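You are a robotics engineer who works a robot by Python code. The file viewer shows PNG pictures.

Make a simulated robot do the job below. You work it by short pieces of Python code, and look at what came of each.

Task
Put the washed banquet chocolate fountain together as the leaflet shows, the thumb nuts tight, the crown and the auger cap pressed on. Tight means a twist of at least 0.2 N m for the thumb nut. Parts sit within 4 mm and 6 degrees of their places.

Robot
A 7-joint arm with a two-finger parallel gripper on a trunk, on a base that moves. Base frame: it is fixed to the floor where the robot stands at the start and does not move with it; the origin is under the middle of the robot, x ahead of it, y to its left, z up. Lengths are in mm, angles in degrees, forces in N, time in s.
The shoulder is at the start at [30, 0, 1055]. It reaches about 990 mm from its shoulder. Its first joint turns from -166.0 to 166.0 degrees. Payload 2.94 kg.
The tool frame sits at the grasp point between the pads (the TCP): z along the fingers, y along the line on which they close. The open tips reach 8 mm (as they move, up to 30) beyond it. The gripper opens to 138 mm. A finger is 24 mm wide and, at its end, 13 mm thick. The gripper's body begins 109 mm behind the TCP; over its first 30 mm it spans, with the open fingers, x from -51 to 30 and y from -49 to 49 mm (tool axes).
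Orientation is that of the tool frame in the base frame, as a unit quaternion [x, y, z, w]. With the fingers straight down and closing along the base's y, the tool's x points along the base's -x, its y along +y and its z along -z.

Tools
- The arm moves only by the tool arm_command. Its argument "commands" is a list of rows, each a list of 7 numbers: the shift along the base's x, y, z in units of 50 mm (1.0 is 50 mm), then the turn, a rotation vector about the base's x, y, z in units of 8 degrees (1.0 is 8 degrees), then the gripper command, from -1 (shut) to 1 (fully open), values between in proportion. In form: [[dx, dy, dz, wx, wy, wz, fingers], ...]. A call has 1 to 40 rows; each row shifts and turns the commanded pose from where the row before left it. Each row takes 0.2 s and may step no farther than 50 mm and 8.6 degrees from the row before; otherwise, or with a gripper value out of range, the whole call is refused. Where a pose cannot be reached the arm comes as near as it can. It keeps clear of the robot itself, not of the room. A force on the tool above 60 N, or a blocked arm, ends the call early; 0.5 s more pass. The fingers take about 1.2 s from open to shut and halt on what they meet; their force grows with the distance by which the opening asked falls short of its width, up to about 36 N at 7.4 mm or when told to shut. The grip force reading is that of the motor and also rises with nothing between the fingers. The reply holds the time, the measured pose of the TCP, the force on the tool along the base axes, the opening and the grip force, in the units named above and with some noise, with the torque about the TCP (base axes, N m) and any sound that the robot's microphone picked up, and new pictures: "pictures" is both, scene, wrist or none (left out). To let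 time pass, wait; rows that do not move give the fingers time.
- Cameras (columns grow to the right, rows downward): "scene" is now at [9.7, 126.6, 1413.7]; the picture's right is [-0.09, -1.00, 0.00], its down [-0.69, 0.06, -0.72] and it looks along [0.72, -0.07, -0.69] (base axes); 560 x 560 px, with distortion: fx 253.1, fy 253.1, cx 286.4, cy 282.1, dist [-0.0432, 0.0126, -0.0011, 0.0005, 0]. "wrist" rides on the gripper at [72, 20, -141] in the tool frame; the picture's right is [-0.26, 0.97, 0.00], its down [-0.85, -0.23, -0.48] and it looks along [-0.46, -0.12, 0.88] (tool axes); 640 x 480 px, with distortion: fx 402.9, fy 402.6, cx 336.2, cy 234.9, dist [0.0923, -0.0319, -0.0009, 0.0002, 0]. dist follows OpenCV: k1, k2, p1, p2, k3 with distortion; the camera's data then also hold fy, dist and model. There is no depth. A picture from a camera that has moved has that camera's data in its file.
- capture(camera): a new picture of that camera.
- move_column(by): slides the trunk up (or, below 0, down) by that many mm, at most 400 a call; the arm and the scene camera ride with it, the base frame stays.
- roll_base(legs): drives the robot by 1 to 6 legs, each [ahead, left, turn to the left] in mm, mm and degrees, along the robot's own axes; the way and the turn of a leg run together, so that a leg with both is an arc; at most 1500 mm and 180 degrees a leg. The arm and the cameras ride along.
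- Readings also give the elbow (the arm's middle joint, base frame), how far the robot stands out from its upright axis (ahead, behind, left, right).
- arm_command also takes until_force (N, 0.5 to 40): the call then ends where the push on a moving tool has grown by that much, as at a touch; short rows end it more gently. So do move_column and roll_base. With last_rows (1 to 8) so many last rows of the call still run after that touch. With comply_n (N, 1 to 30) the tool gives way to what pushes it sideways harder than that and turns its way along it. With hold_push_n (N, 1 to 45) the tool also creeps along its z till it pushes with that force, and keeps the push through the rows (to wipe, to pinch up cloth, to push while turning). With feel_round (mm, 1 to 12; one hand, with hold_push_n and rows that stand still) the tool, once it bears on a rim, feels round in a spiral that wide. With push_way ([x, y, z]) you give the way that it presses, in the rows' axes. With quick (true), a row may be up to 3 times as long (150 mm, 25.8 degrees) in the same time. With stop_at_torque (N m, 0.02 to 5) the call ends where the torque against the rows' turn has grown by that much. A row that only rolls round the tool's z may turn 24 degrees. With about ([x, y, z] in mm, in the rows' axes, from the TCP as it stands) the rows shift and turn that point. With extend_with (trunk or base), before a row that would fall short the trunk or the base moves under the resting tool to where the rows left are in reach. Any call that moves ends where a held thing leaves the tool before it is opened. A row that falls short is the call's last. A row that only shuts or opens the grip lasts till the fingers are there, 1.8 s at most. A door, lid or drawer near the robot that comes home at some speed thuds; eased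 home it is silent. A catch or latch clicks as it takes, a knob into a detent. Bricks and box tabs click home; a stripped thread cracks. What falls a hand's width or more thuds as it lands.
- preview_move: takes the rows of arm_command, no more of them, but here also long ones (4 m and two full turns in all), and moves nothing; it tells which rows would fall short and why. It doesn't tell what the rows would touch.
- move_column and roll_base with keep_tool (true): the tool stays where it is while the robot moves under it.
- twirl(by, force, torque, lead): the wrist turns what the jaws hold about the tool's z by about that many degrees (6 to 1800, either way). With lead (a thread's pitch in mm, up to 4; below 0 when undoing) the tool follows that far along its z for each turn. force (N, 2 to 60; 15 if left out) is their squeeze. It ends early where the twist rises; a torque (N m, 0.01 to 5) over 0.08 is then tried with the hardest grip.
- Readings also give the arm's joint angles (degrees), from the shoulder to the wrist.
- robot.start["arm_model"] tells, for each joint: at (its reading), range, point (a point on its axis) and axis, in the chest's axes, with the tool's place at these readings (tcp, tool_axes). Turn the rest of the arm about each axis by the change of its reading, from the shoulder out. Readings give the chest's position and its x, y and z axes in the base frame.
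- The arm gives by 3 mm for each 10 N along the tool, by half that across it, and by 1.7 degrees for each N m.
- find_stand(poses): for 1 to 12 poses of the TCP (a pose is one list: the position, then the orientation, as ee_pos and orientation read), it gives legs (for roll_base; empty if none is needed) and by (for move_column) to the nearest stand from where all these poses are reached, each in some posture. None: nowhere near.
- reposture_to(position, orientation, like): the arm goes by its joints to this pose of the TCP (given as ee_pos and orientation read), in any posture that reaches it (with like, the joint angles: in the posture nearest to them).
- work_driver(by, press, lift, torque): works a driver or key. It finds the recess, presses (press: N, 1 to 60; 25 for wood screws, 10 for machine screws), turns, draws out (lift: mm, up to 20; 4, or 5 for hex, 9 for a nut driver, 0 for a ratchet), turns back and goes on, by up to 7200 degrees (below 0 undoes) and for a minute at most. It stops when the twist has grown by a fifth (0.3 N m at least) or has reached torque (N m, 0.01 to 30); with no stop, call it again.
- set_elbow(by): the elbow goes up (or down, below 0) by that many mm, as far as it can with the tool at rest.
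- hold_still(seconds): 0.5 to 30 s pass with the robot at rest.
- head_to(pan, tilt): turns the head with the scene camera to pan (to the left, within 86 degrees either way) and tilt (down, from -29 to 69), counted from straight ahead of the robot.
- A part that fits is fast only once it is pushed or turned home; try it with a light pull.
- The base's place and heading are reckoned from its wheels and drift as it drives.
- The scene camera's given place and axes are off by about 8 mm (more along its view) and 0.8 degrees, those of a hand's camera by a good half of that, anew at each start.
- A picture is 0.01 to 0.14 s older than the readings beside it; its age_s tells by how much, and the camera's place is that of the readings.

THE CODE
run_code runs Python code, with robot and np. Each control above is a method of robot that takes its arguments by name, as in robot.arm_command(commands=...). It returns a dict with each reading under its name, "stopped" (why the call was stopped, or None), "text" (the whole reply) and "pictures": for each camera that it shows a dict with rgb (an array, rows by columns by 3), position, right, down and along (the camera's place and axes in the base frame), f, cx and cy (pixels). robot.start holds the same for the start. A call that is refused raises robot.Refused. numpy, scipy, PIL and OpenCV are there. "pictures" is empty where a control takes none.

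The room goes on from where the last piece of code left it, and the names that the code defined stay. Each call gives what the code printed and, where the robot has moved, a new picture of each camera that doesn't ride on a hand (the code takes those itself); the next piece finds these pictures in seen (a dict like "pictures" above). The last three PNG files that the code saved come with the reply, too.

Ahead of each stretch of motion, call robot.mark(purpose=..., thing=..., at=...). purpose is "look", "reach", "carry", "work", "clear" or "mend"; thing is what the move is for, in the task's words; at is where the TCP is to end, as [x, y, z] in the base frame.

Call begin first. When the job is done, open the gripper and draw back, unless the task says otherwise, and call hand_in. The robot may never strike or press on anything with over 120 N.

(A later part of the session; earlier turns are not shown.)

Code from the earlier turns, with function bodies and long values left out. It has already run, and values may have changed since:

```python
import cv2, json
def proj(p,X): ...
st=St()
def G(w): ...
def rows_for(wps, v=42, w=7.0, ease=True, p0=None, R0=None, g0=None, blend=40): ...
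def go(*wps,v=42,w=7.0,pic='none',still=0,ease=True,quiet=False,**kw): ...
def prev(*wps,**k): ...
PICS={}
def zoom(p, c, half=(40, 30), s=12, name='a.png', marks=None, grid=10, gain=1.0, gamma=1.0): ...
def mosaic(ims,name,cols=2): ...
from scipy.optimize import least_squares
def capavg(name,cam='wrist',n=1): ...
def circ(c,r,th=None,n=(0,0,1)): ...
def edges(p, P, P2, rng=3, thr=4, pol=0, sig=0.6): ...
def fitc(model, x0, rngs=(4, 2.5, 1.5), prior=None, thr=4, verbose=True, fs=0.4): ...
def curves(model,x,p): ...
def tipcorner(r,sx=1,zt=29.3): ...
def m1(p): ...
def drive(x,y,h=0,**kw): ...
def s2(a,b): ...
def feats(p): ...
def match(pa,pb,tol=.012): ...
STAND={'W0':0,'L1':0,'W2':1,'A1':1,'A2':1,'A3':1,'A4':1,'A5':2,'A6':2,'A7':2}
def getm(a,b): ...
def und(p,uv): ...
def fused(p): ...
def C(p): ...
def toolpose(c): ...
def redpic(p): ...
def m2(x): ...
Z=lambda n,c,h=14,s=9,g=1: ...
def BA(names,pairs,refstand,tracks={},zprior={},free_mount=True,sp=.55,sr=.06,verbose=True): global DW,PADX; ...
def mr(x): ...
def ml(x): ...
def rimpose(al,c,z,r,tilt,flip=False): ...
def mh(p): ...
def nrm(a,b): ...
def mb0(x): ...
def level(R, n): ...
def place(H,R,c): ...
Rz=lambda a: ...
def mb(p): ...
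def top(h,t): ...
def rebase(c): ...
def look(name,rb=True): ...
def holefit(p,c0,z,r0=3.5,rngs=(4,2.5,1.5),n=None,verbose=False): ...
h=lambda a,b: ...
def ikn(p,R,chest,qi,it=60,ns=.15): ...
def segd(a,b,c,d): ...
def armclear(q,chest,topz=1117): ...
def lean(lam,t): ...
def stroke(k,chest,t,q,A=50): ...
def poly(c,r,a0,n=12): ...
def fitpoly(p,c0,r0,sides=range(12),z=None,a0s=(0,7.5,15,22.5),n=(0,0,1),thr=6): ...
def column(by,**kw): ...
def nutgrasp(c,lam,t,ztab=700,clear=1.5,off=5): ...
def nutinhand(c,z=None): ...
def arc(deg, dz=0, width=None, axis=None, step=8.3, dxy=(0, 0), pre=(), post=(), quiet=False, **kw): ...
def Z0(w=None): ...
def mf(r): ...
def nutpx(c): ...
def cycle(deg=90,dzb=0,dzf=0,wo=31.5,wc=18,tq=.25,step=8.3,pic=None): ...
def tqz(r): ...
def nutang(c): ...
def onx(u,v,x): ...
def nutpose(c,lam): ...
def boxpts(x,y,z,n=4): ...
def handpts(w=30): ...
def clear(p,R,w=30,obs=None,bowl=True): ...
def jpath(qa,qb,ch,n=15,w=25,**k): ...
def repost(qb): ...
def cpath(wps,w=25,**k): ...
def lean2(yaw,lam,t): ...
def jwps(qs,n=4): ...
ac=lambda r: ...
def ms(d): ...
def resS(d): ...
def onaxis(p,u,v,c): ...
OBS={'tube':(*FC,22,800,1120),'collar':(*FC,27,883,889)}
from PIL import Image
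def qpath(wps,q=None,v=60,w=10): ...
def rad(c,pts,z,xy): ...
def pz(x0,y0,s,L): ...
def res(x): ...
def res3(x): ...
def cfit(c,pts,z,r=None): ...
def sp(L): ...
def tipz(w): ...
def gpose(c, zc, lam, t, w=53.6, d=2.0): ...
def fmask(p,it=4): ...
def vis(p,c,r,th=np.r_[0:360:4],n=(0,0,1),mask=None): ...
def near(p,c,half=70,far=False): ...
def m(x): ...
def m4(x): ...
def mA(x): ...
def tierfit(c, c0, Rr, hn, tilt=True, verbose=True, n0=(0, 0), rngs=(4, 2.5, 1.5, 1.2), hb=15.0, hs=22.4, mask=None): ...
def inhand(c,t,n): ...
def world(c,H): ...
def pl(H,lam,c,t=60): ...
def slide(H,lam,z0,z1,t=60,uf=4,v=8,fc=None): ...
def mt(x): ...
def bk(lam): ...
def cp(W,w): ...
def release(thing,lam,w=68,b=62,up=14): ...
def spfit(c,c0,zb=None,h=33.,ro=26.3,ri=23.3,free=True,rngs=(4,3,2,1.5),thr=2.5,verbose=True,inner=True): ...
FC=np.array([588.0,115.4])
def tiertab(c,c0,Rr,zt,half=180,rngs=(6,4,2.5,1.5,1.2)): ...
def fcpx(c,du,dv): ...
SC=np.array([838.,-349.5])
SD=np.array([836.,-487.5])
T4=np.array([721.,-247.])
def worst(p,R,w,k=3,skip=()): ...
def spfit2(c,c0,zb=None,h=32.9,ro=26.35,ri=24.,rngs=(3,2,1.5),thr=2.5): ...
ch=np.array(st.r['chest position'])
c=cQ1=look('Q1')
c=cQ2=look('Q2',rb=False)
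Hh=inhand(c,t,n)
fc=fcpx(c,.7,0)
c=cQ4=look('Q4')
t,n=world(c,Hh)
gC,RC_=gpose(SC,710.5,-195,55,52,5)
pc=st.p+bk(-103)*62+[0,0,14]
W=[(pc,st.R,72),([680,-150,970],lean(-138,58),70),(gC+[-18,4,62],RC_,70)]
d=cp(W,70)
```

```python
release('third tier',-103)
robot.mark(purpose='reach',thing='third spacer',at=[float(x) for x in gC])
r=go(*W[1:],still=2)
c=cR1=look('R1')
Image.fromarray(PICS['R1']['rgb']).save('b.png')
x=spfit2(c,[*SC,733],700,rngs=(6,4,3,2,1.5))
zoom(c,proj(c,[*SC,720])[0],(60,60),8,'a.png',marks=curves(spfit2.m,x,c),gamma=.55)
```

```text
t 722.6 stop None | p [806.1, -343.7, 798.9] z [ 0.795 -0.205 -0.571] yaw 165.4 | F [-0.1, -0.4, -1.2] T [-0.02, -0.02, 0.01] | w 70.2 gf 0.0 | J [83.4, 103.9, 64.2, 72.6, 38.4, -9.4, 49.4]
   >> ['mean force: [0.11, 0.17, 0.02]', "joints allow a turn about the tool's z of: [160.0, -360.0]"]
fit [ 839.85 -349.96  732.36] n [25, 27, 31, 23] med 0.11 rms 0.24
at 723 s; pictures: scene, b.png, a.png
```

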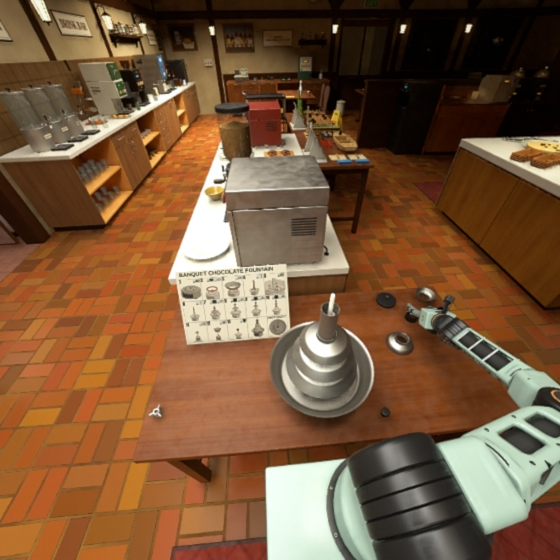

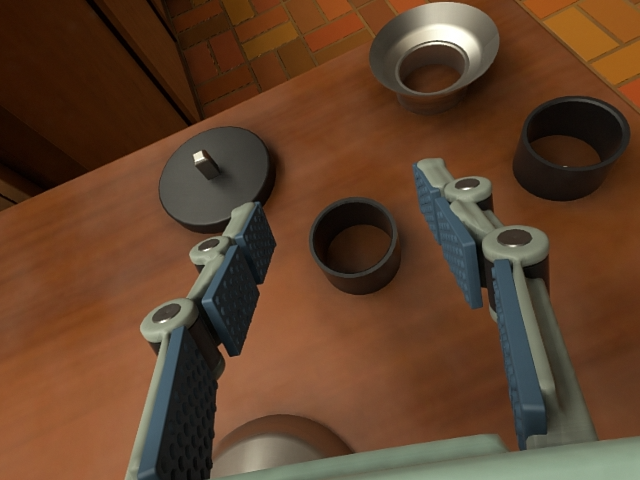

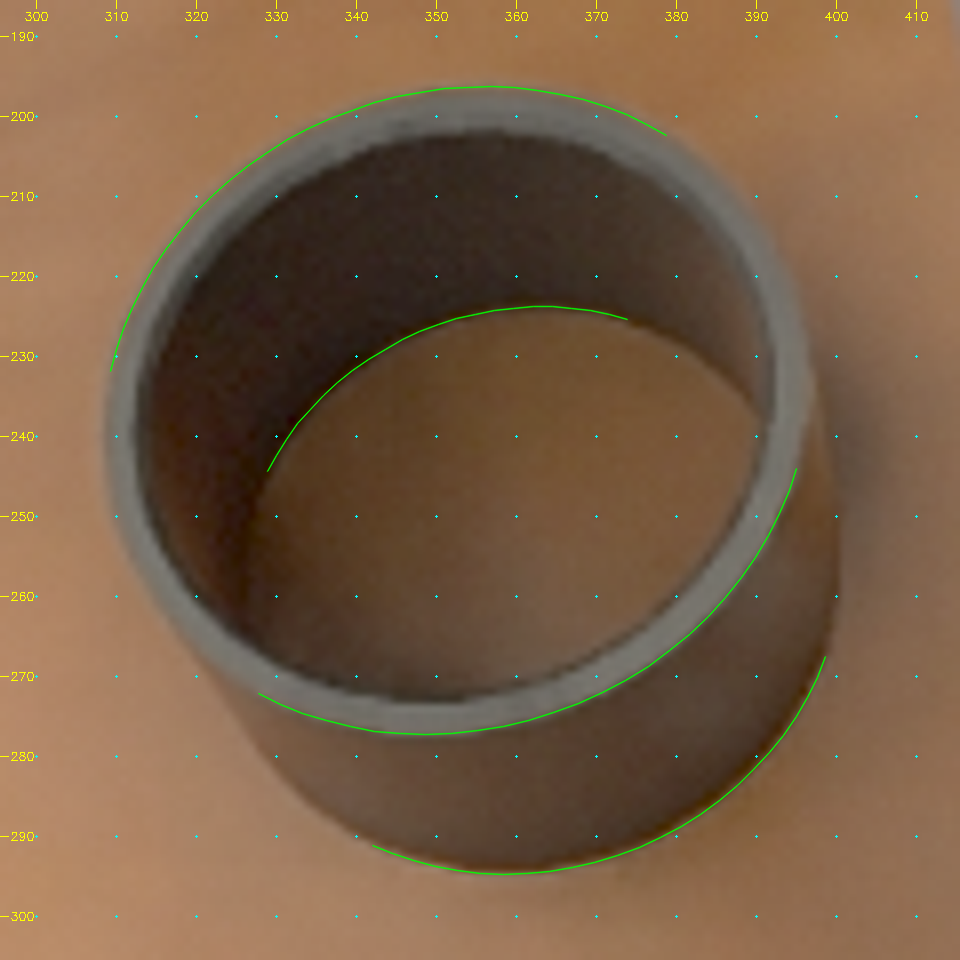

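```python
SC=x[:2];gC,RC_=gpose(SC,710.5,-195,55,52,5)
robot.mark(purpose='reach',thing='third spacer',at=[float(v) for v in gC])
r=go((gC+[-2,0,26],RC_,67),(gC,RC_,64),v=16,quiet=True)
r=go((gC,RC_,'shut'),still=2)
c=cR2=look('R2',rb=False)
x=spfit2(c,[*SC,732.7],700);zoom(c,(345,220),(75,75),6,'b.png',marks=curves(spfit2.m,x,c),gamma=.55)
HA=inhand(c,x[:3],np.array([0,0,1.]));print(HA);OBS.pop('SC')
W=[pl(HA,-193,[SC[0]-3,SC[1]+3,790],55),pl(HA,-150,[725,-170,990],55),pl(HA,-110,[608,58,1205],55),pl(HA,-103,[*FC,1216],55),pl(HA,-103,[*FC,1195],55)]
d=cp(W,52);print(sorted(d.items(),key=lambda z:z[1])[:6])
txt=robot.preview_move(commands=rows_for(W,v=100,w=17,ease=False)[0])['text'];print(txt)
if 50<r['gripper_width']<54 and 'every row' in txt and np.linalg.norm(x[:2]-SC)<2.5:
    robot.mark(purpose='carry',thing='third spacer',at=[float(v) for v in pl(HA,-103,[*FC,1054],55)[0]])
    r=go(*W,v=36,w=6,quiet=True)
    r=go(pl(HA,-103,[*FC,1159],55),v=14,still=2)
    c=cR3=look('R3');t,n=world(c,HA);print(t,n)
    x=spfit2(c,t)
    zoom(c,(345,215),(75,70),7,'a.png',marks=[proj(c,circ([*FC,1119.6],22.3)),proj(c,circ([*FC,1165.7],5))]+curves(spfit2.m,x,c),grid=20,gamma=.7)
```

```text
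t 725.5 stop None | p [826.4, -346.3, 739.6] z [ 0.79  -0.21  -0.576] yaw 165.2 | F [-0.3, -0.6, -0.4] T [0.0, 0.03, 0.0] | w 50.3 gf 35.0 | J [75.3, 110.1, 63.0, 57.8, 38.2, -3.4, 49.0]
   >> ['mean force: [-0.03, 0.03, 0.0]', "joints allow a turn about the tool's z of: [170.0, -360.0]"]
fit [ 840.13 -349.22  732.86] n [25, 27, 30, 23] med 0.12 rms 0.23
(array([ 2.59927127, -0.19960953, 14.06290362]), array([ 0.81640166,  0.00101022, -0.5774836 ]))
[('rod', 22), ('T4n', 33), ('tube', 54), ('T4k', 57), ('stand', 58), ('T4', 68)]
every row is in reach
t 732.0 stop None | p [586.7, 104.0, 1165.2] z [ 0.186  0.791 -0.582] yaw -103.1 | F [-0.5, 0.9, 0.7] T [0.0, -0.03, 0.03] | w 50.3 gf 35.0 | J [89.0, 29.4, 63.2, 122.8, 30.5, 61.7, 57.5]
   >> ['mean force: [-0.12, 0.02, -0.21]', "joints allow a turn about the tool's z of: [130.0, -320.0]"]
[ 588.49403574  116.33590147 1159.11071564] [-0.00110647  0.00603526  0.99998118]
fit [ 588.52  116.33 1159.17] n [25, 27, 30, 17] med 0.15 rms 0.33
at 732 s; pictures: scene, b.png, a.png
```

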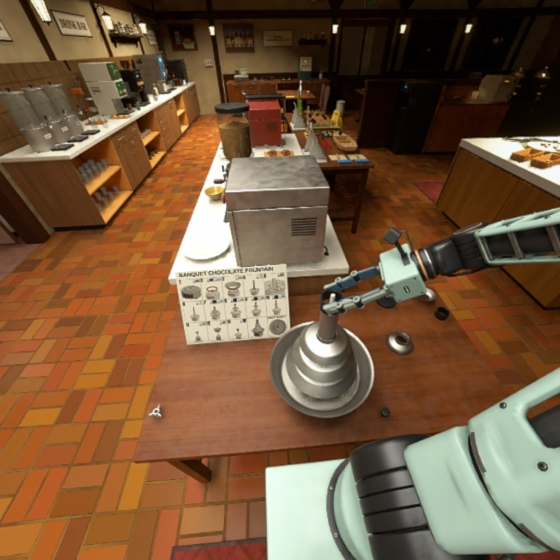

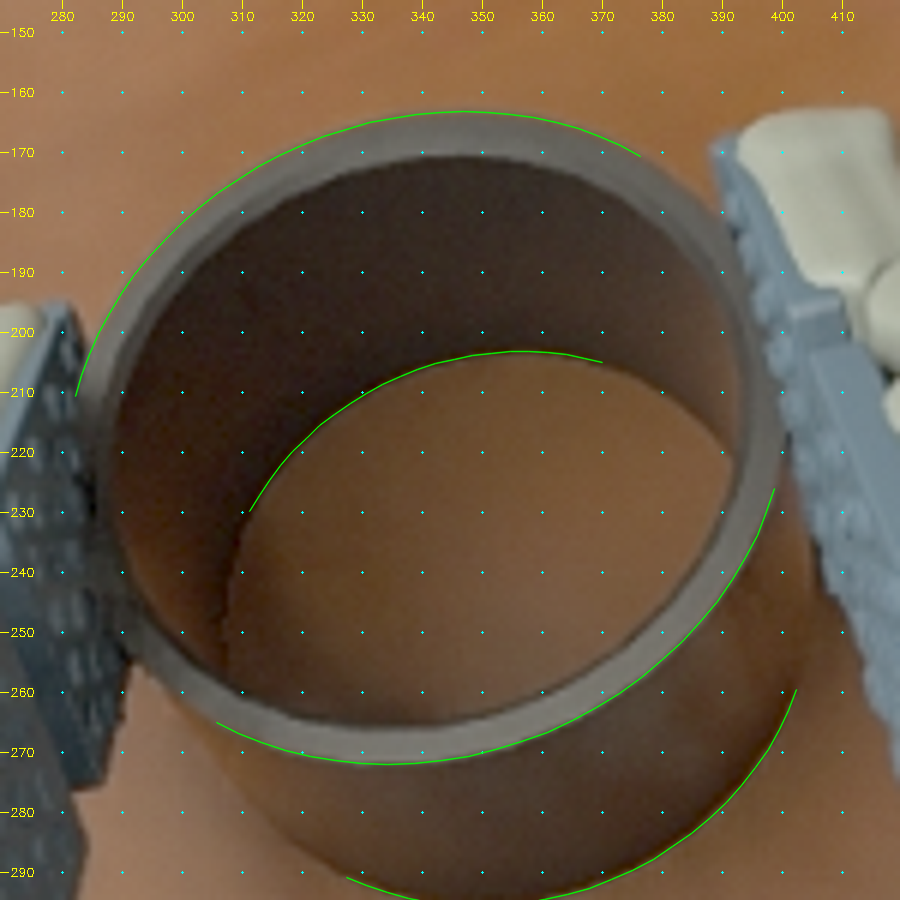

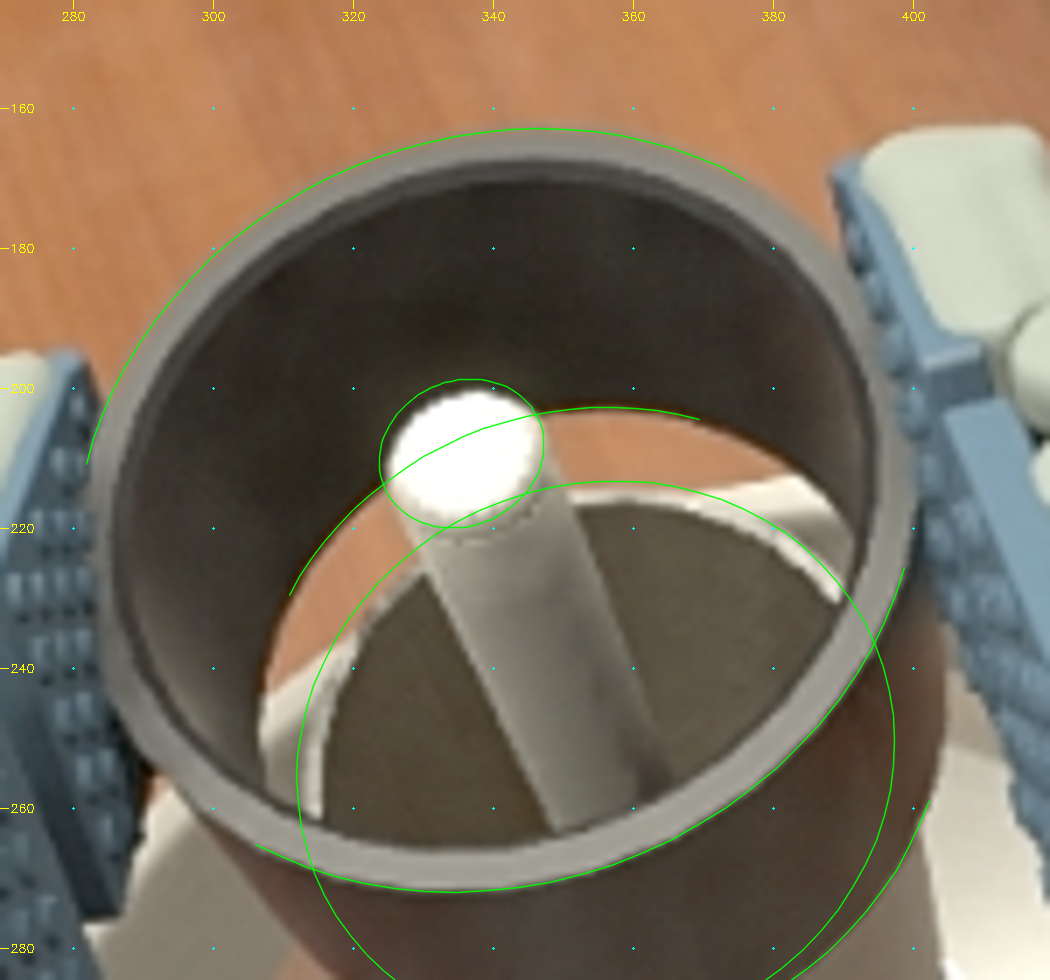

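```python
fc=fcpx(c,.8,1.0);print(fc)
r=slide(HA,-103,1155,1050,t=55,uf=7,v=8,fc=fc)
c=cR4=look('R4');t,n=world(c,HA);print(t,n)
Image.fromarray(PICS['R4']['rgb']).save('b.png')
OBS['sp']=(*FC,26.7,880,1055)
g4,R4=gpose(T4,727,-165,60)
pc=st.p+bk(-103)*62+[0,0,14]
W=[(pc,st.R,72),([630,-130,970],lean(-130,58),70),(g4+[-14,-4,55],R4,72)]
d=cp(W,70);print(sorted(d.items(),key=lambda z:z[1])[:8]);prev(*W,(g4,R4,66))
```

```text
[588.15842116 114.69650217]
t 737.1 stop stopped in row 16: the force on the tool changed by as much as was asked; the commanded pose now lies on the row's line, as far along as the tool got | p [584.5, 102.2, 1059.8] z [ 0.188  0.798 -0.573] yaw -103.1 | F [-0.5, 0.7, 0.8] T [-0.01, 0.0, 0.0] | w 50.3 gf 34.8 | J [80.4, 44.4, 52.3, 124.9, 23.8, 48.0, 51.7]
   >> ["joints allow a turn about the tool's z of: [140.0, -300.0]", "stopped in row 16: the force on the tool changed by as much as was asked; the commanded pose now lies on the row's line, as far along as the tool got"]
[ 587.21730585  115.44689598 1053.71670509] [-0.00308497 -0.0019546   0.99999333]
[('sp', 8), ('tube', 13), ('t3', 40), ('t3b', 41), ('T4n', 43), ('rod', 55), ('T4k', 66), ('t2', 76)]
every row is in reach
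at 737 s; pictures: scene, b.png
```

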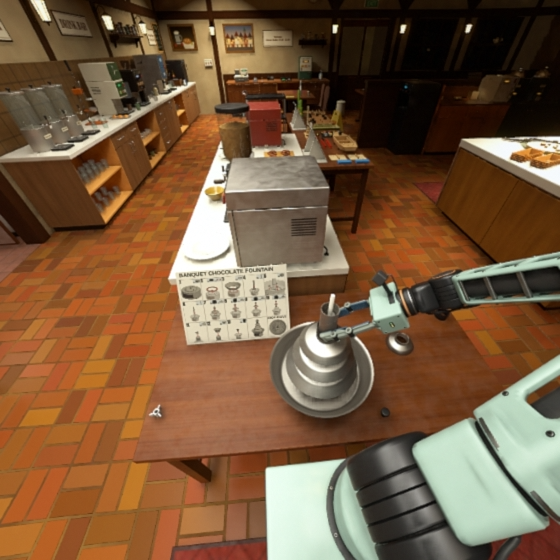

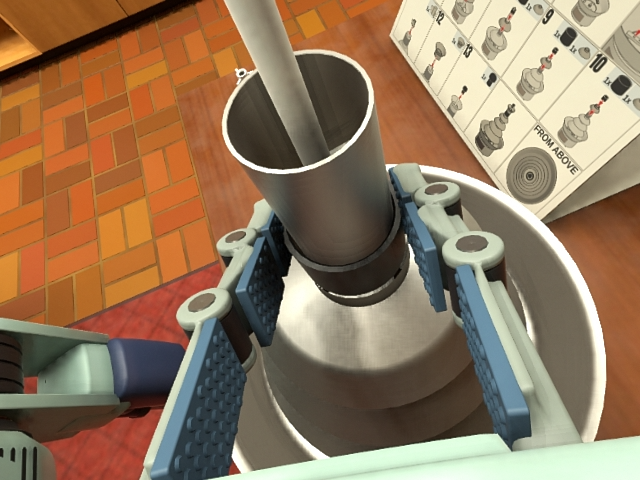

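```python
release('third spacer',-103)
robot.mark(purpose='reach',thing='smallest tier',at=[float(x) for x in g4])
r=go(*W[1:],still=2)
c=cS1=look('U1')
Image.fromarray(PICS['U1']['rgb']).save('b.png')
x4=tiertab(c,T4,55,739.5,half=110)
zoom(c,(362,270),(110,100),4,'a.png',marks=curves(tiertab.m,x4,c),grid=20)
```

```text
t 742.2 stop None | p [692.0, -257.0, 806.3] z [ 0.838  0.225 -0.497] yaw -165.1 | F [0.6, 0.1, 0.4] T [0.04, 0.0, 0.0] | w 71.0 gf 0.1 | J [91.4, 90.6, 42.2, 83.6, 38.2, 26.5, 41.5]
   >> ['mean force: [0.55, -0.21, -0.08]', "joints allow a turn about the tool's z of: [150.0, -280.0]"]
fit [ 722.52 -246.41   54.87  739.4    26.4    23.87  724.28  716.8 ] n [41, 90, 90, 28, 26] med 0.09 rms 0.15
at 742 s; pictures: scene, b.png, a.png
```

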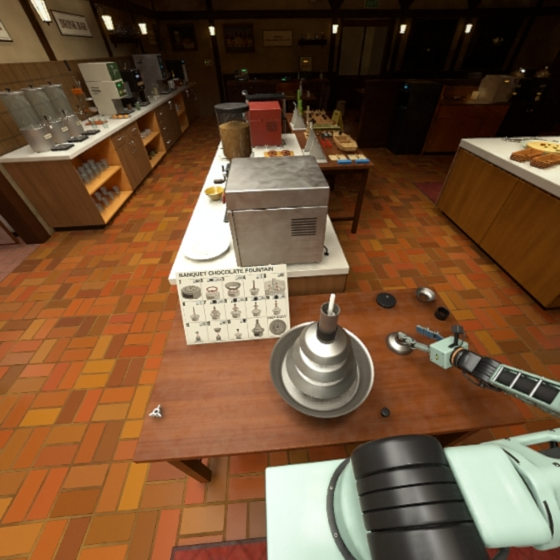

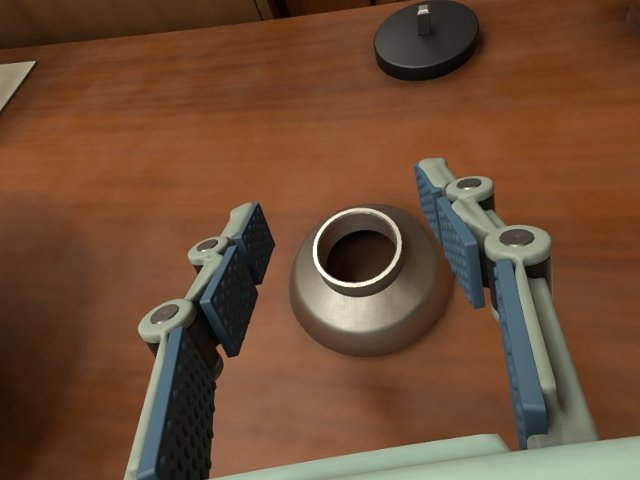

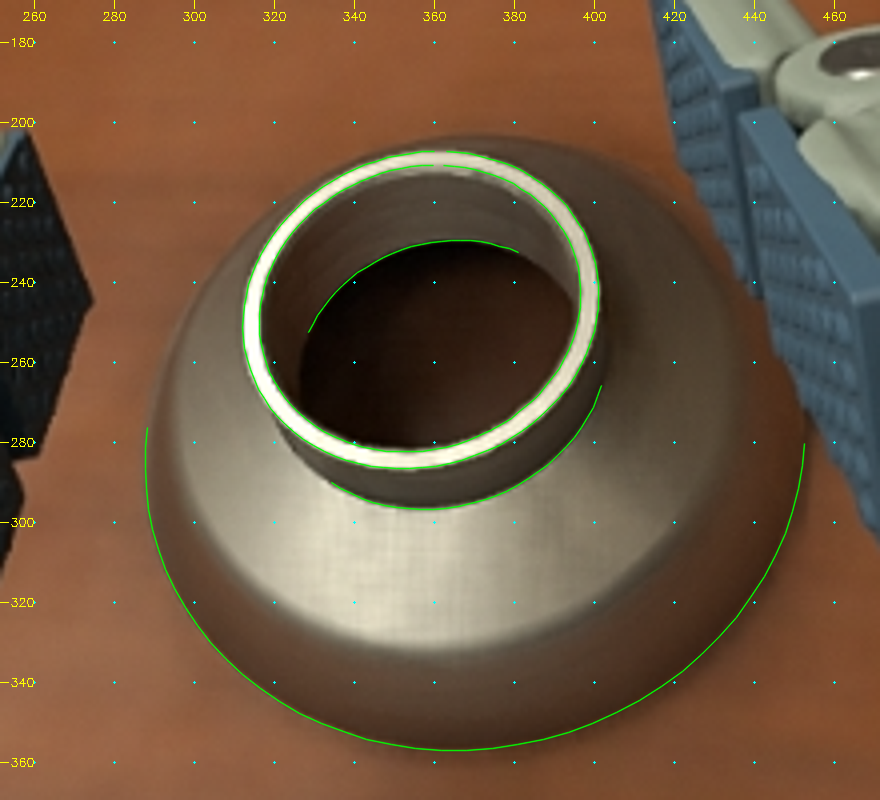

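```python
T4=x4[:2];g4,R4=gpose(T4,726.0,-165,60)
robot.mark(purpose='reach',thing='smallest tier',at=[float(x) for x in g4])
r=go((g4+[-2,-.5,14],R4,66),v=18,quiet=True)
r=go((g4,R4,63),v=5,until_force=5)
ok=False
if not r['stopped']:
    r=go((g4,R4,'shut'),still=2);print(mf(r));ok=50<r['gripper_width']<54
c=cU2=look('U2',rb=False);Image.fromarray(PICS['U2']['rgb']).save('b.png')
t,n=tierfit(c,[*T4,739.4],54.9,38.9);Hh=inhand(c,t,n);print(Hh,n)
Hh=inhand(c,t,np.array([0,0,1.]))
W=[pl(Hh,-163,[T4[0]-3,T4[1]+3,800]),pl(Hh,-138,[672,-140,1000]),pl(Hh,-112,[606,25,1218]),pl(Hh,-105,[592,90,1222]),pl(Hh,-103,[*FC,1208]),pl(Hh,-103,[*FC,1195])]
for k in('T4','T4k','T4n'):OBS.pop(k)
d=cp(W,52);print(sorted(d.items(),key=lambda z:z[1])[:6])
txt=robot.preview_move(commands=rows_for(W,v=100,w=17,ease=False)[0])['text'];print(txt)
if ok and 'every row' in txt and np.linalg.norm(t[:2]-T4)<2.5 and n[2]>.9995:
    robot.mark(purpose='carry',thing='smallest tier',at=[float(v) for v in pl(Hh,-103,[*FC,1076.5])[0]])
    r=go(*W,v=35,w=6,quiet=True)
    r=go(pl(Hh,-103,[*FC,1148]),v=14,still=2)
    c=cU3=look('U3');t,n=world(c,Hh);print(t,n);t,n=tierfit(c,t,54.9,38.9,n0=n[:2]);print(inhand(c,t,n),n)
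    zoom(c,(345,215),(75,70),7,'a.png',marks=[proj(c,circ([*FC,1119.6],22.3)),proj(c,circ([*FC,1165.7],5))]+curves(tierfit.m,tierfit.x,c)[1:],grid=20,gamma=.7)
```

```text
t 744.9 stop None | p [704.8, -250.6, 752.5] z [ 0.836  0.227 -0.499] yaw -164.9 | F [0.1, -0.2, 0.9] T [0.0, 0.0, 0.0] | w 63.7 gf 0.1 | J [87.6, 98.3, 41.5, 74.9, 37.9, 27.8, 39.6]
   >> ["joints allow a turn about the tool's z of: [150.0, -260.0]"]
t 746.1 stop None | p [704.7, -250.6, 752.5] z [ 0.836  0.227 -0.499] yaw -164.9 | F [-0.4, -0.6, 0.9] T [-0.01, 0.01, 0.0] | w 51.6 gf 35.7 | J [87.6, 98.3, 41.5, 74.9, 37.9, 27.8, 39.6]
   >> ['mean force: [0.13, -0.07, -0.1]', "joints allow a turn about the tool's z of: [150.0, -260.0]"]
[ 0.13 -0.07 -0.1 ]
fit [ 722.09 -246.14  739.68    0.      0.  ] n [42, 73, 87, 24] med 0.18 rms 0.29
(array([-2.78821992,  0.02285853, 21.66550024]), array([ 0.86878357, -0.0016845 , -0.49518912])) [3.33339631e-03 9.78187877e-04 9.99993966e-01]
[('rod', 27), ('tube', 63), ('bowl', 122), ('sp', 124), ('t3b', 130), ('t3', 134)]
every row is in reach
t 752.4 stop None | p [584.8, 98.0, 1163.3] z [ 0.198  0.844 -0.499] yaw -103.3 | F [0.5, 0.0, -1.6] T [-0.04, -0.02, 0.0] | w 51.6 gf 35.2 | J [88.6, 34.3, 60.6, 122.2, 31.2, 63.0, 54.7]
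   >> ['mean force: [0.0, -0.1, -1.38]', "joints allow a turn about the tool's z of: [130.0, -310.0]"]
[ 589.13060648  114.99680804 1149.54945368] [0.00292931 0.00443058 0.99998589]
fit [ 589.11  115.07 1149.47    0.      0.  ] n [52, 70, 90, 26] med 0.15 rms 0.27
(array([-2.82346913e+00, -1.09910626e-02,  2.17664604e+01]), array([ 0.86660399, -0.00098222, -0.49899556])) [0.00332574 0.00340012 0.99998869]
at 752 s; pictures: scene, b.png, a.png
```

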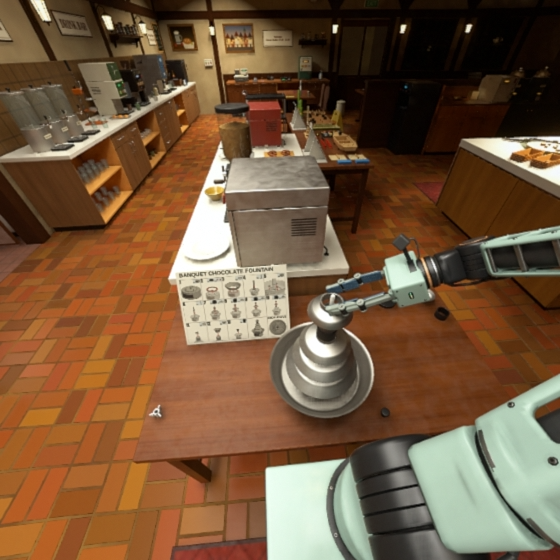

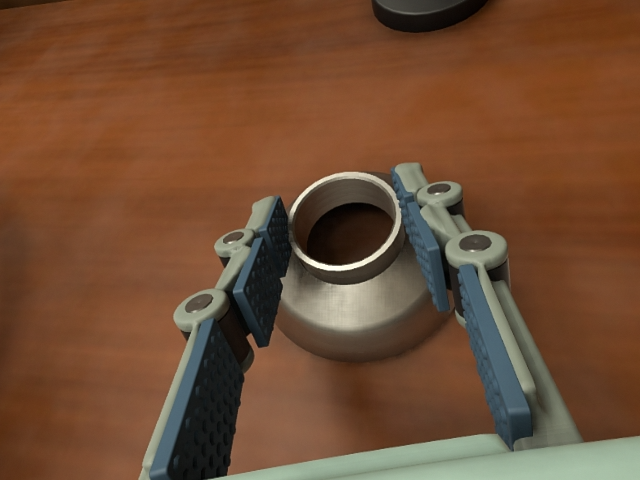

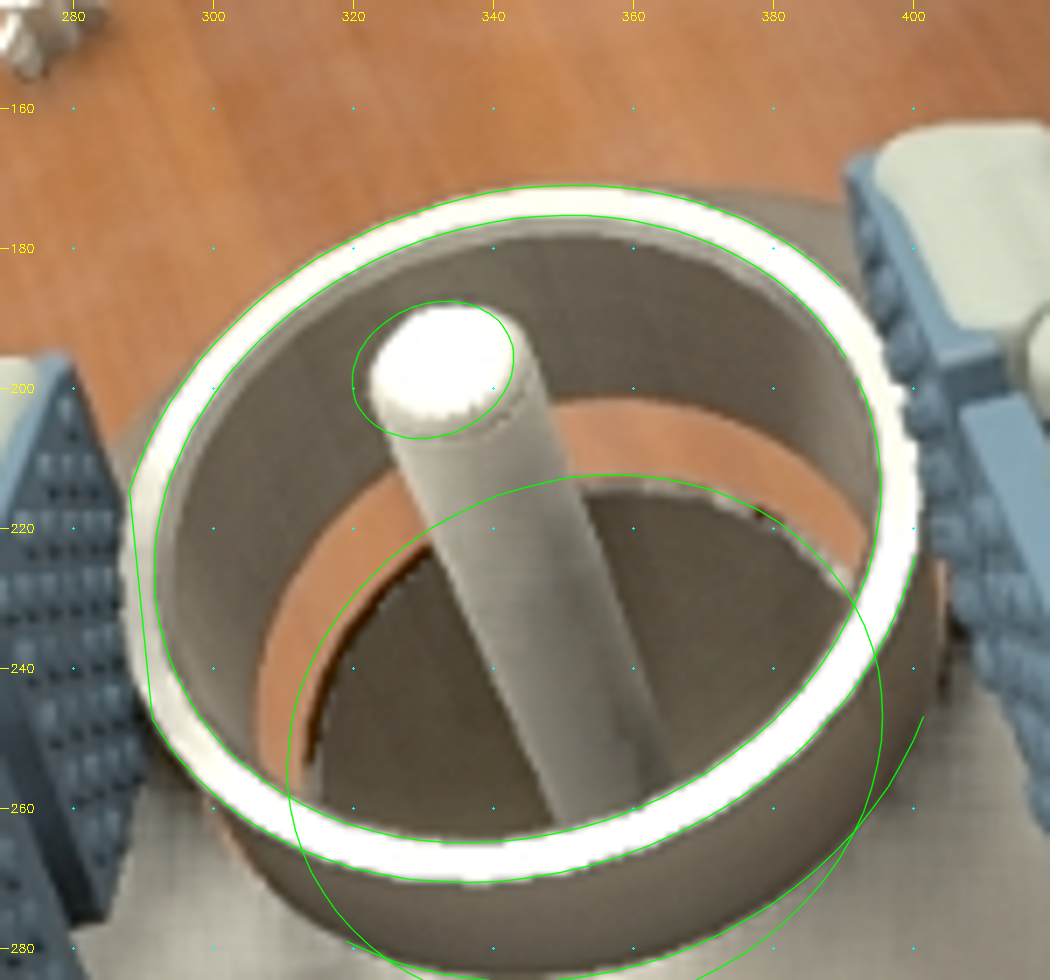

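```python
fc=fcpx(c,1.8,.1);print(fc)
r=slide(Hh,-103,1145,1072,uf=7,v=8,fc=fc)
c=cU4=look('U4');t,n=world(c,Hh);print(t,n)
Image.fromarray(PICS['U4']['rgb']).save('b.png')
print(st.r['text'])
zoom(cR1,(435,60),(75,58),7,'a.png',gamma=.7,grid=20)
zoom(cQ1,(290,55),(55,50),9,'c.png',gamma=.7,grid=20)
```

```text
[588.82119822 114.90663186]
t 756.4 stop stopped in row 13: the force on the tool changed by as much as was asked; the commanded pose now lies on the row's line, as far along as the tool got | p [583.2, 96.6, 1089.3] z [ 0.192  0.852 -0.487] yaw -102.7 | F [-0.9, -0.8, 0.2] T [0.02, 0.01, -0.02] | w 51.6 gf 35.0 | J [83.0, 45.2, 53.3, 123.0, 26.3, 54.7, 49.8]
   >> ["joints allow a turn about the tool's z of: [140.0, -300.0]", "stopped in row 13: the force on the tool changed by as much as was asked; the commanded pose now lies on the row's line, as far along as the tool got"]
[ 586.89466026  114.60269954 1075.36336597] [-0.00645949 -0.01231398  0.99990332]
time: 756.4
ee_pos: [583.2, 96.6, 1089.3]
orientation: [0.673, 0.539, 0.396, -0.316]
contact_force: [-0.9, -0.8, 0.2]
torque: [0.02, 0.01, -0.02]
gripper_width: 51.6
grip_force: 35.0
joint angles: [83.0, 45.2, 53.3, 123.0, 26.3, 54.7, 49.8]
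elbow: [279.3, -146.1, 1466.9]
joints allow a turn about the tool's z of: [140.0, -300.0]
trunk travel left (down, up): [-448.0, 5.0]
robot x, y, heading: [190.3, 124.9, -0.8]
stands out: [435.0, 283.0, 283.0, 335.0]
chest position: [192.8, 120.4, 1228.1]
chest axes: [[0.9999, -0.0101, 0.0], [0.0101, 0.9999, 0.0], [0.0, 0.0, 1.0]]
head pan, tilt: [-5.4, 43.5]
stopped in row 13: the force on the tool changed by as much as was asked; the commanded pose now lies on the row's line, as far along as the tool got
at 756 s; pictures: scene, b.png, a.png, c.png
```

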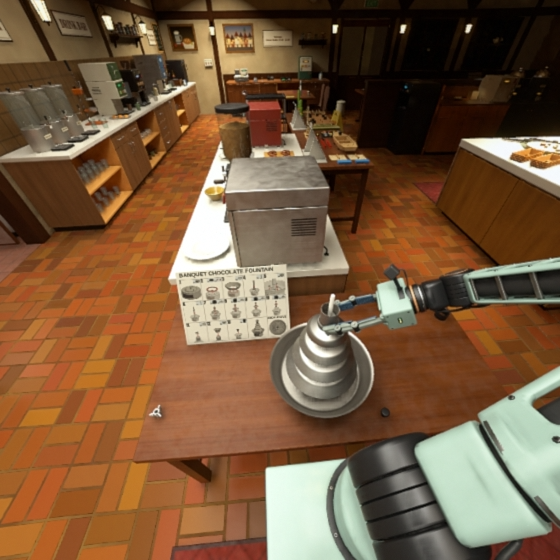

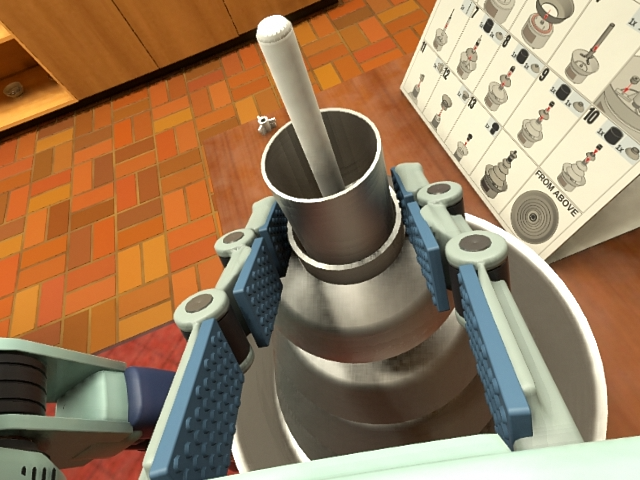

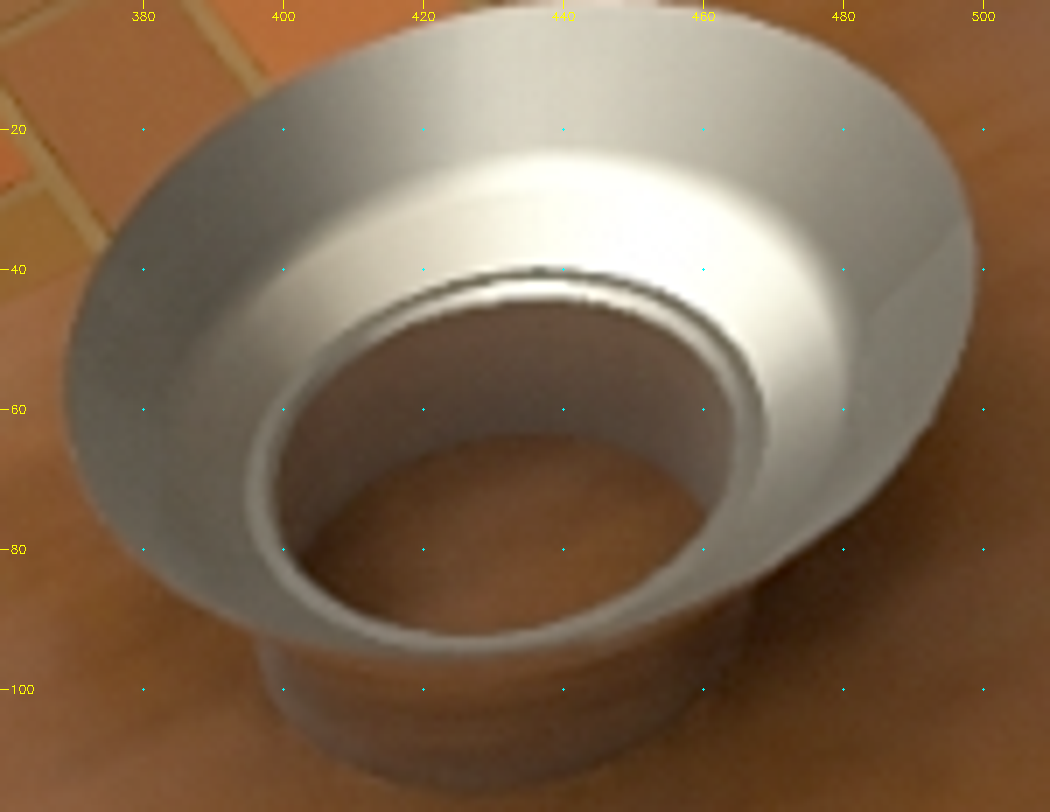

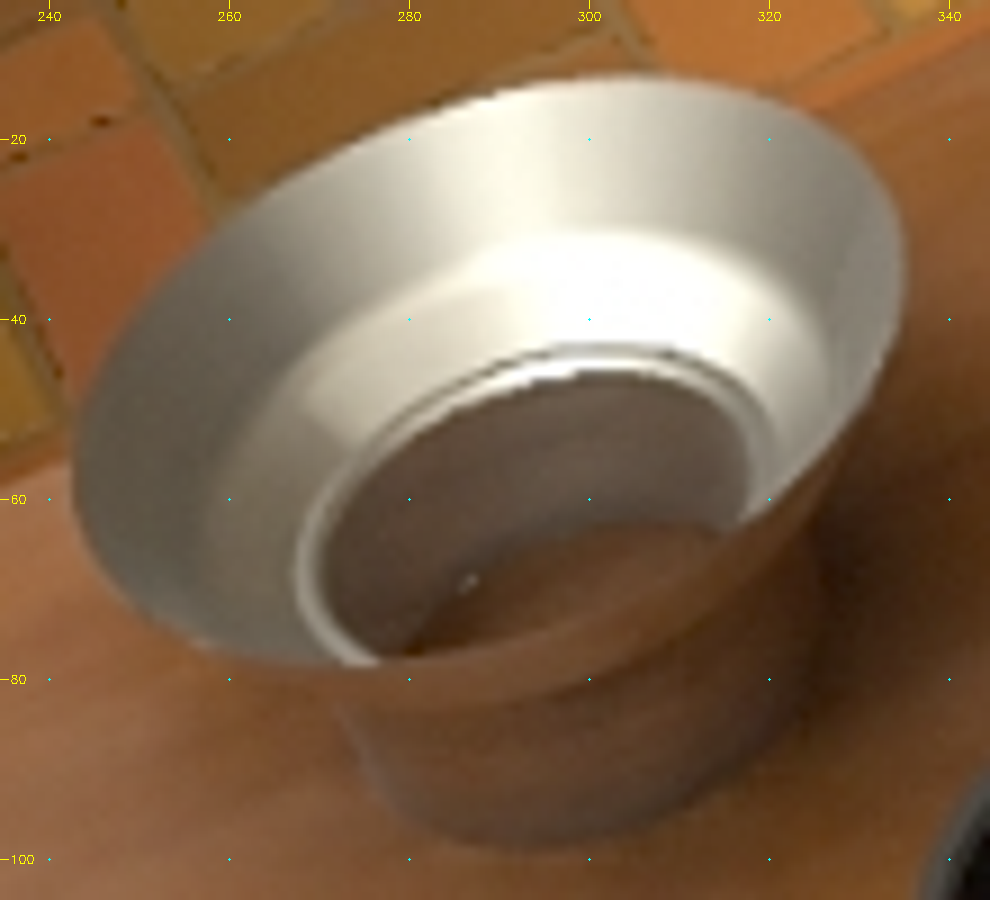

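```python
def zp(c,half,s,L): return pz(int(round(c[0]-half[0])),int(round(c[1]-half[1])),s,L)
R1p=dict(rim=zp((435,60),(75,58),7,[(63,395),(85,290),(170,170),(300,75),(450,20),(760,20),(880,80),(955,170),(978,265),(940,400),(850,515),(700,605),(470,660),(300,645),(150,565),(85,485)]),
  no=zp((435,60),(75,58),7,[(246,480),(280,400),(400,310),(545,277),(670,300),(745,365),(765,440)]),
  ni=zp((435,60),(75,58),7,[(275,480),(310,400),(420,325),(545,298),(660,322),(720,380),(735,440),(700,525),(600,605),(470,635),(350,612),(290,545)]),
  bi=zp((435,60),(75,58),7,[(300,560),(370,485),(450,447),(535,433),(620,448),(700,510)]),
  bo=zp((435,60),(75,58),7,[(258,660),(290,725),(370,775),(475,795),(600,765),(700,690),(745,625)]),
  kn=zp((435,60),(75,58),7,[(300,240),(420,175),(560,150),(700,170),(810,250),(855,360)]))
Q1p=dict(rim=zp((290,55),(55,50),9,[(72,470),(110,340),(230,215),(400,120),(620,73),(780,100),(875,175),(906,270),(860,410),(740,520),(560,625),(350,665),(170,630),(95,555)]),
  ni=zp((290,55),(55,50),9,[(318,575),(350,495),(460,410),(600,372),(700,392),(750,470)]),
  bi=zp((290,55),(55,50),9,[(410,645),(480,575),(620,523),(720,535)]),
  bo=zp((290,55),(55,50),9,[(375,770),(430,825),(530,848),(650,822),(760,750),(815,670)]))
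def rc(x):
    zs=dict(rim=x[4],no=x[5],ni=x[5],bi=700,bo=700,kn=x[6]);rs=dict(rim=x[7],no=x[8],ni=x[9],bi=x[10],bo=x[11],kn=x[12]);o=[]
    for c_,D,xy in((cR1,R1p,x[0:2]),(cQ1,Q1p,x[2:4])):
        for k,v in D.items(): o.append(rad(c_,v,zs[k],xy)-rs[k])
    return np.concatenate(o)
s=least_squares(rc,[945,-454,945,-454,740,722,730,43,26,23,23,26,34],loss='soft_l1',f_scale=.4);print(s.x.round(1),np.std(s.fun).round(2))
x=spfit2(cR1,[*SD,733],700,rngs=(6,4,3,2));print(x)
print([k for k in PICS if k.startswith('L') or k.startswith('W')])
zoom(PICS['L1'],(320,240),(320,240),2,'a.png',grid=0)
```

```text
[ 941.6 -456.5  942.1 -456.9  736.6  718.6  727.6   43.    26.    22.9
   23.6   26.1   33.1] 0.33
fit [ 837.15 -488.47  732.56] n [25, 26, 31, 23] med 0.08 rms 0.14
[ 837.14798534 -488.47369591  732.56170202]
['L1', 'W2', 'W0']
at 756 s; pictures: a.png
```

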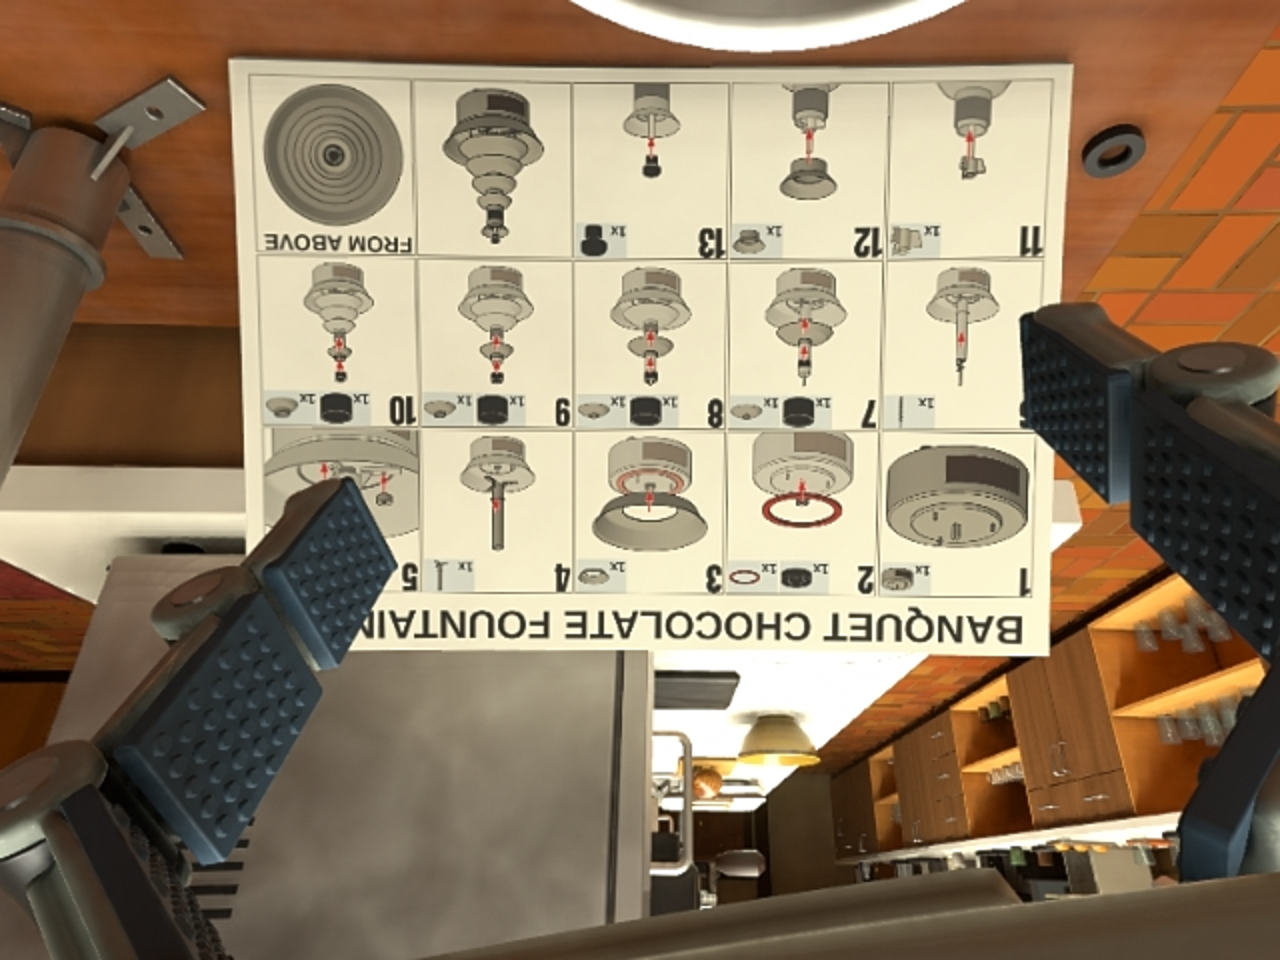

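```python
im=Image.fromarray(PICS['L1']['rgb']).crop((200,35,535,135)).rotate(180).resize((1675,500),Image.LANCZOS);im.save('a.png')
ST=np.array([542,652.])
ims=[]
for k,p in PICS.items():
    if p['rgb'].shape[1]!=640: continue
    try:
        d=np.array([*ST,712])-p['position']
        if d@p['along']<50: continue
        u=proj(p,[*ST,712])[0]
        if 10<u[0]<630 and 10<u[1]<470 and d@p['along']/np.linalg.norm(d)>.65: print(k,u.round(),round(np.linalg.norm(d)),STAND.get(k))
    except Exception as e: pass
```

```text
D1 [189. 299.] 507 2
D2 [178. 330.] 464 None
D3 [205. 314.] 472 None
D4 [ 58. 173.] 835 2
D5 [ 35. 183.] 823 2
D6 [ 32. 183.] 820 None
D7 [ 54. 171.] 868 2
E5 [151.  39.] 737 2
E6 [151.  35.] 729 2
E7 [145.  29.] 722 2
E8 [165.  27.] 800 2
F0 [239.  36.] 853 3
K5 [418. 208.] 1102 7
K6 [408. 124.] 875 7
K7 [406. 116.] 855 7
M4 [274. 145.] 867 7
M5 [249. 104.] 796 7
M6 [219.  37.] 729 7
N3 [272. 147.] 863 7
N4 [225.  53.] 740 7
O3 [272. 143.] 866 7
O4 [236.  70.] 756 7
P3 [265. 120.] 866 7
P4 [229.  54.] 764 7
Q3 [274. 144.] 866 7
Q4 [249.  99.] 789 7
R3 [263. 116.] 862 7
R4 [243.  78.] 794 7
U3 [274. 146.] 868 7
U4 [264. 124.] 820 7
at 756 s; pictures: a.png
```

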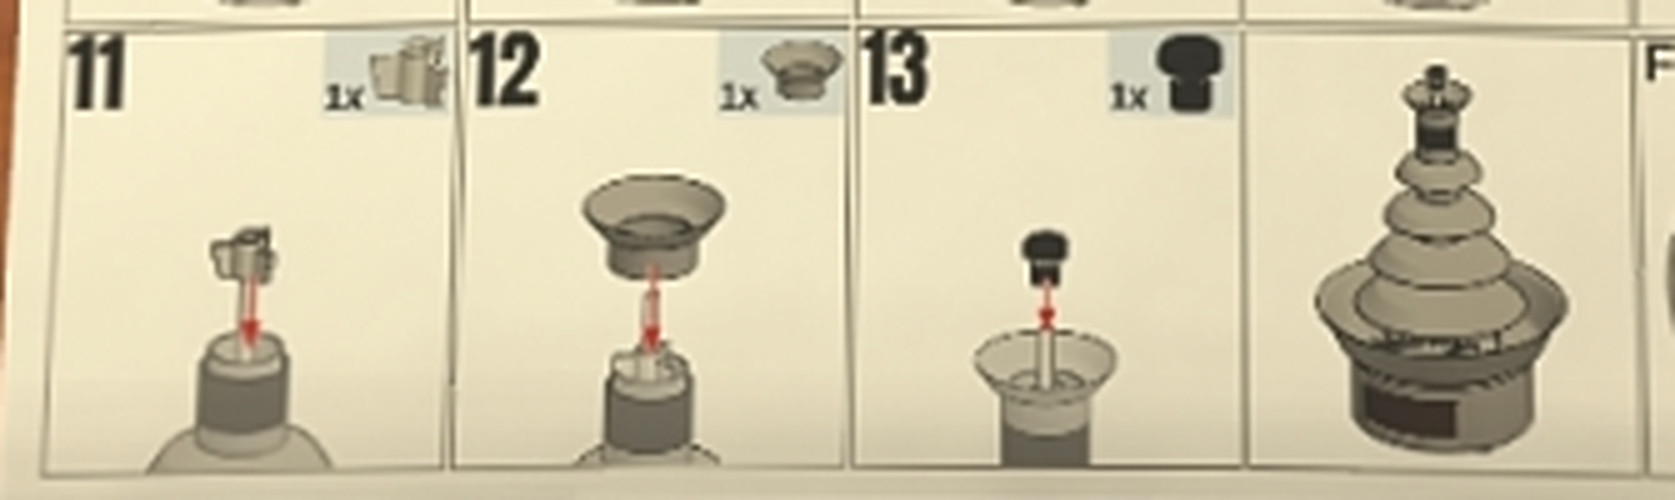

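```python
ims=[]
for k in['D1','D2','D3','M6','N4','K7','U4','K5']:
    p=PICS[k];u=proj(p,[*ST,712] if k[0]!='D' else [535,655,712])[0]
    h=30 if k[0]=='D' else 20
    im=zoom(p,u,(h,h),420//(2*h) if k[0]=='D' else 10,None,grid=10)
    im=np.array(Image.fromarray(im).resize((400,400)));cv2.putText(im,k,(340,390),0,.8,(0,255,0),2);ims.append(im)
mosaic(ims,'a.png',cols=4)
```

```text
at 756 s; pictures: a.png
```

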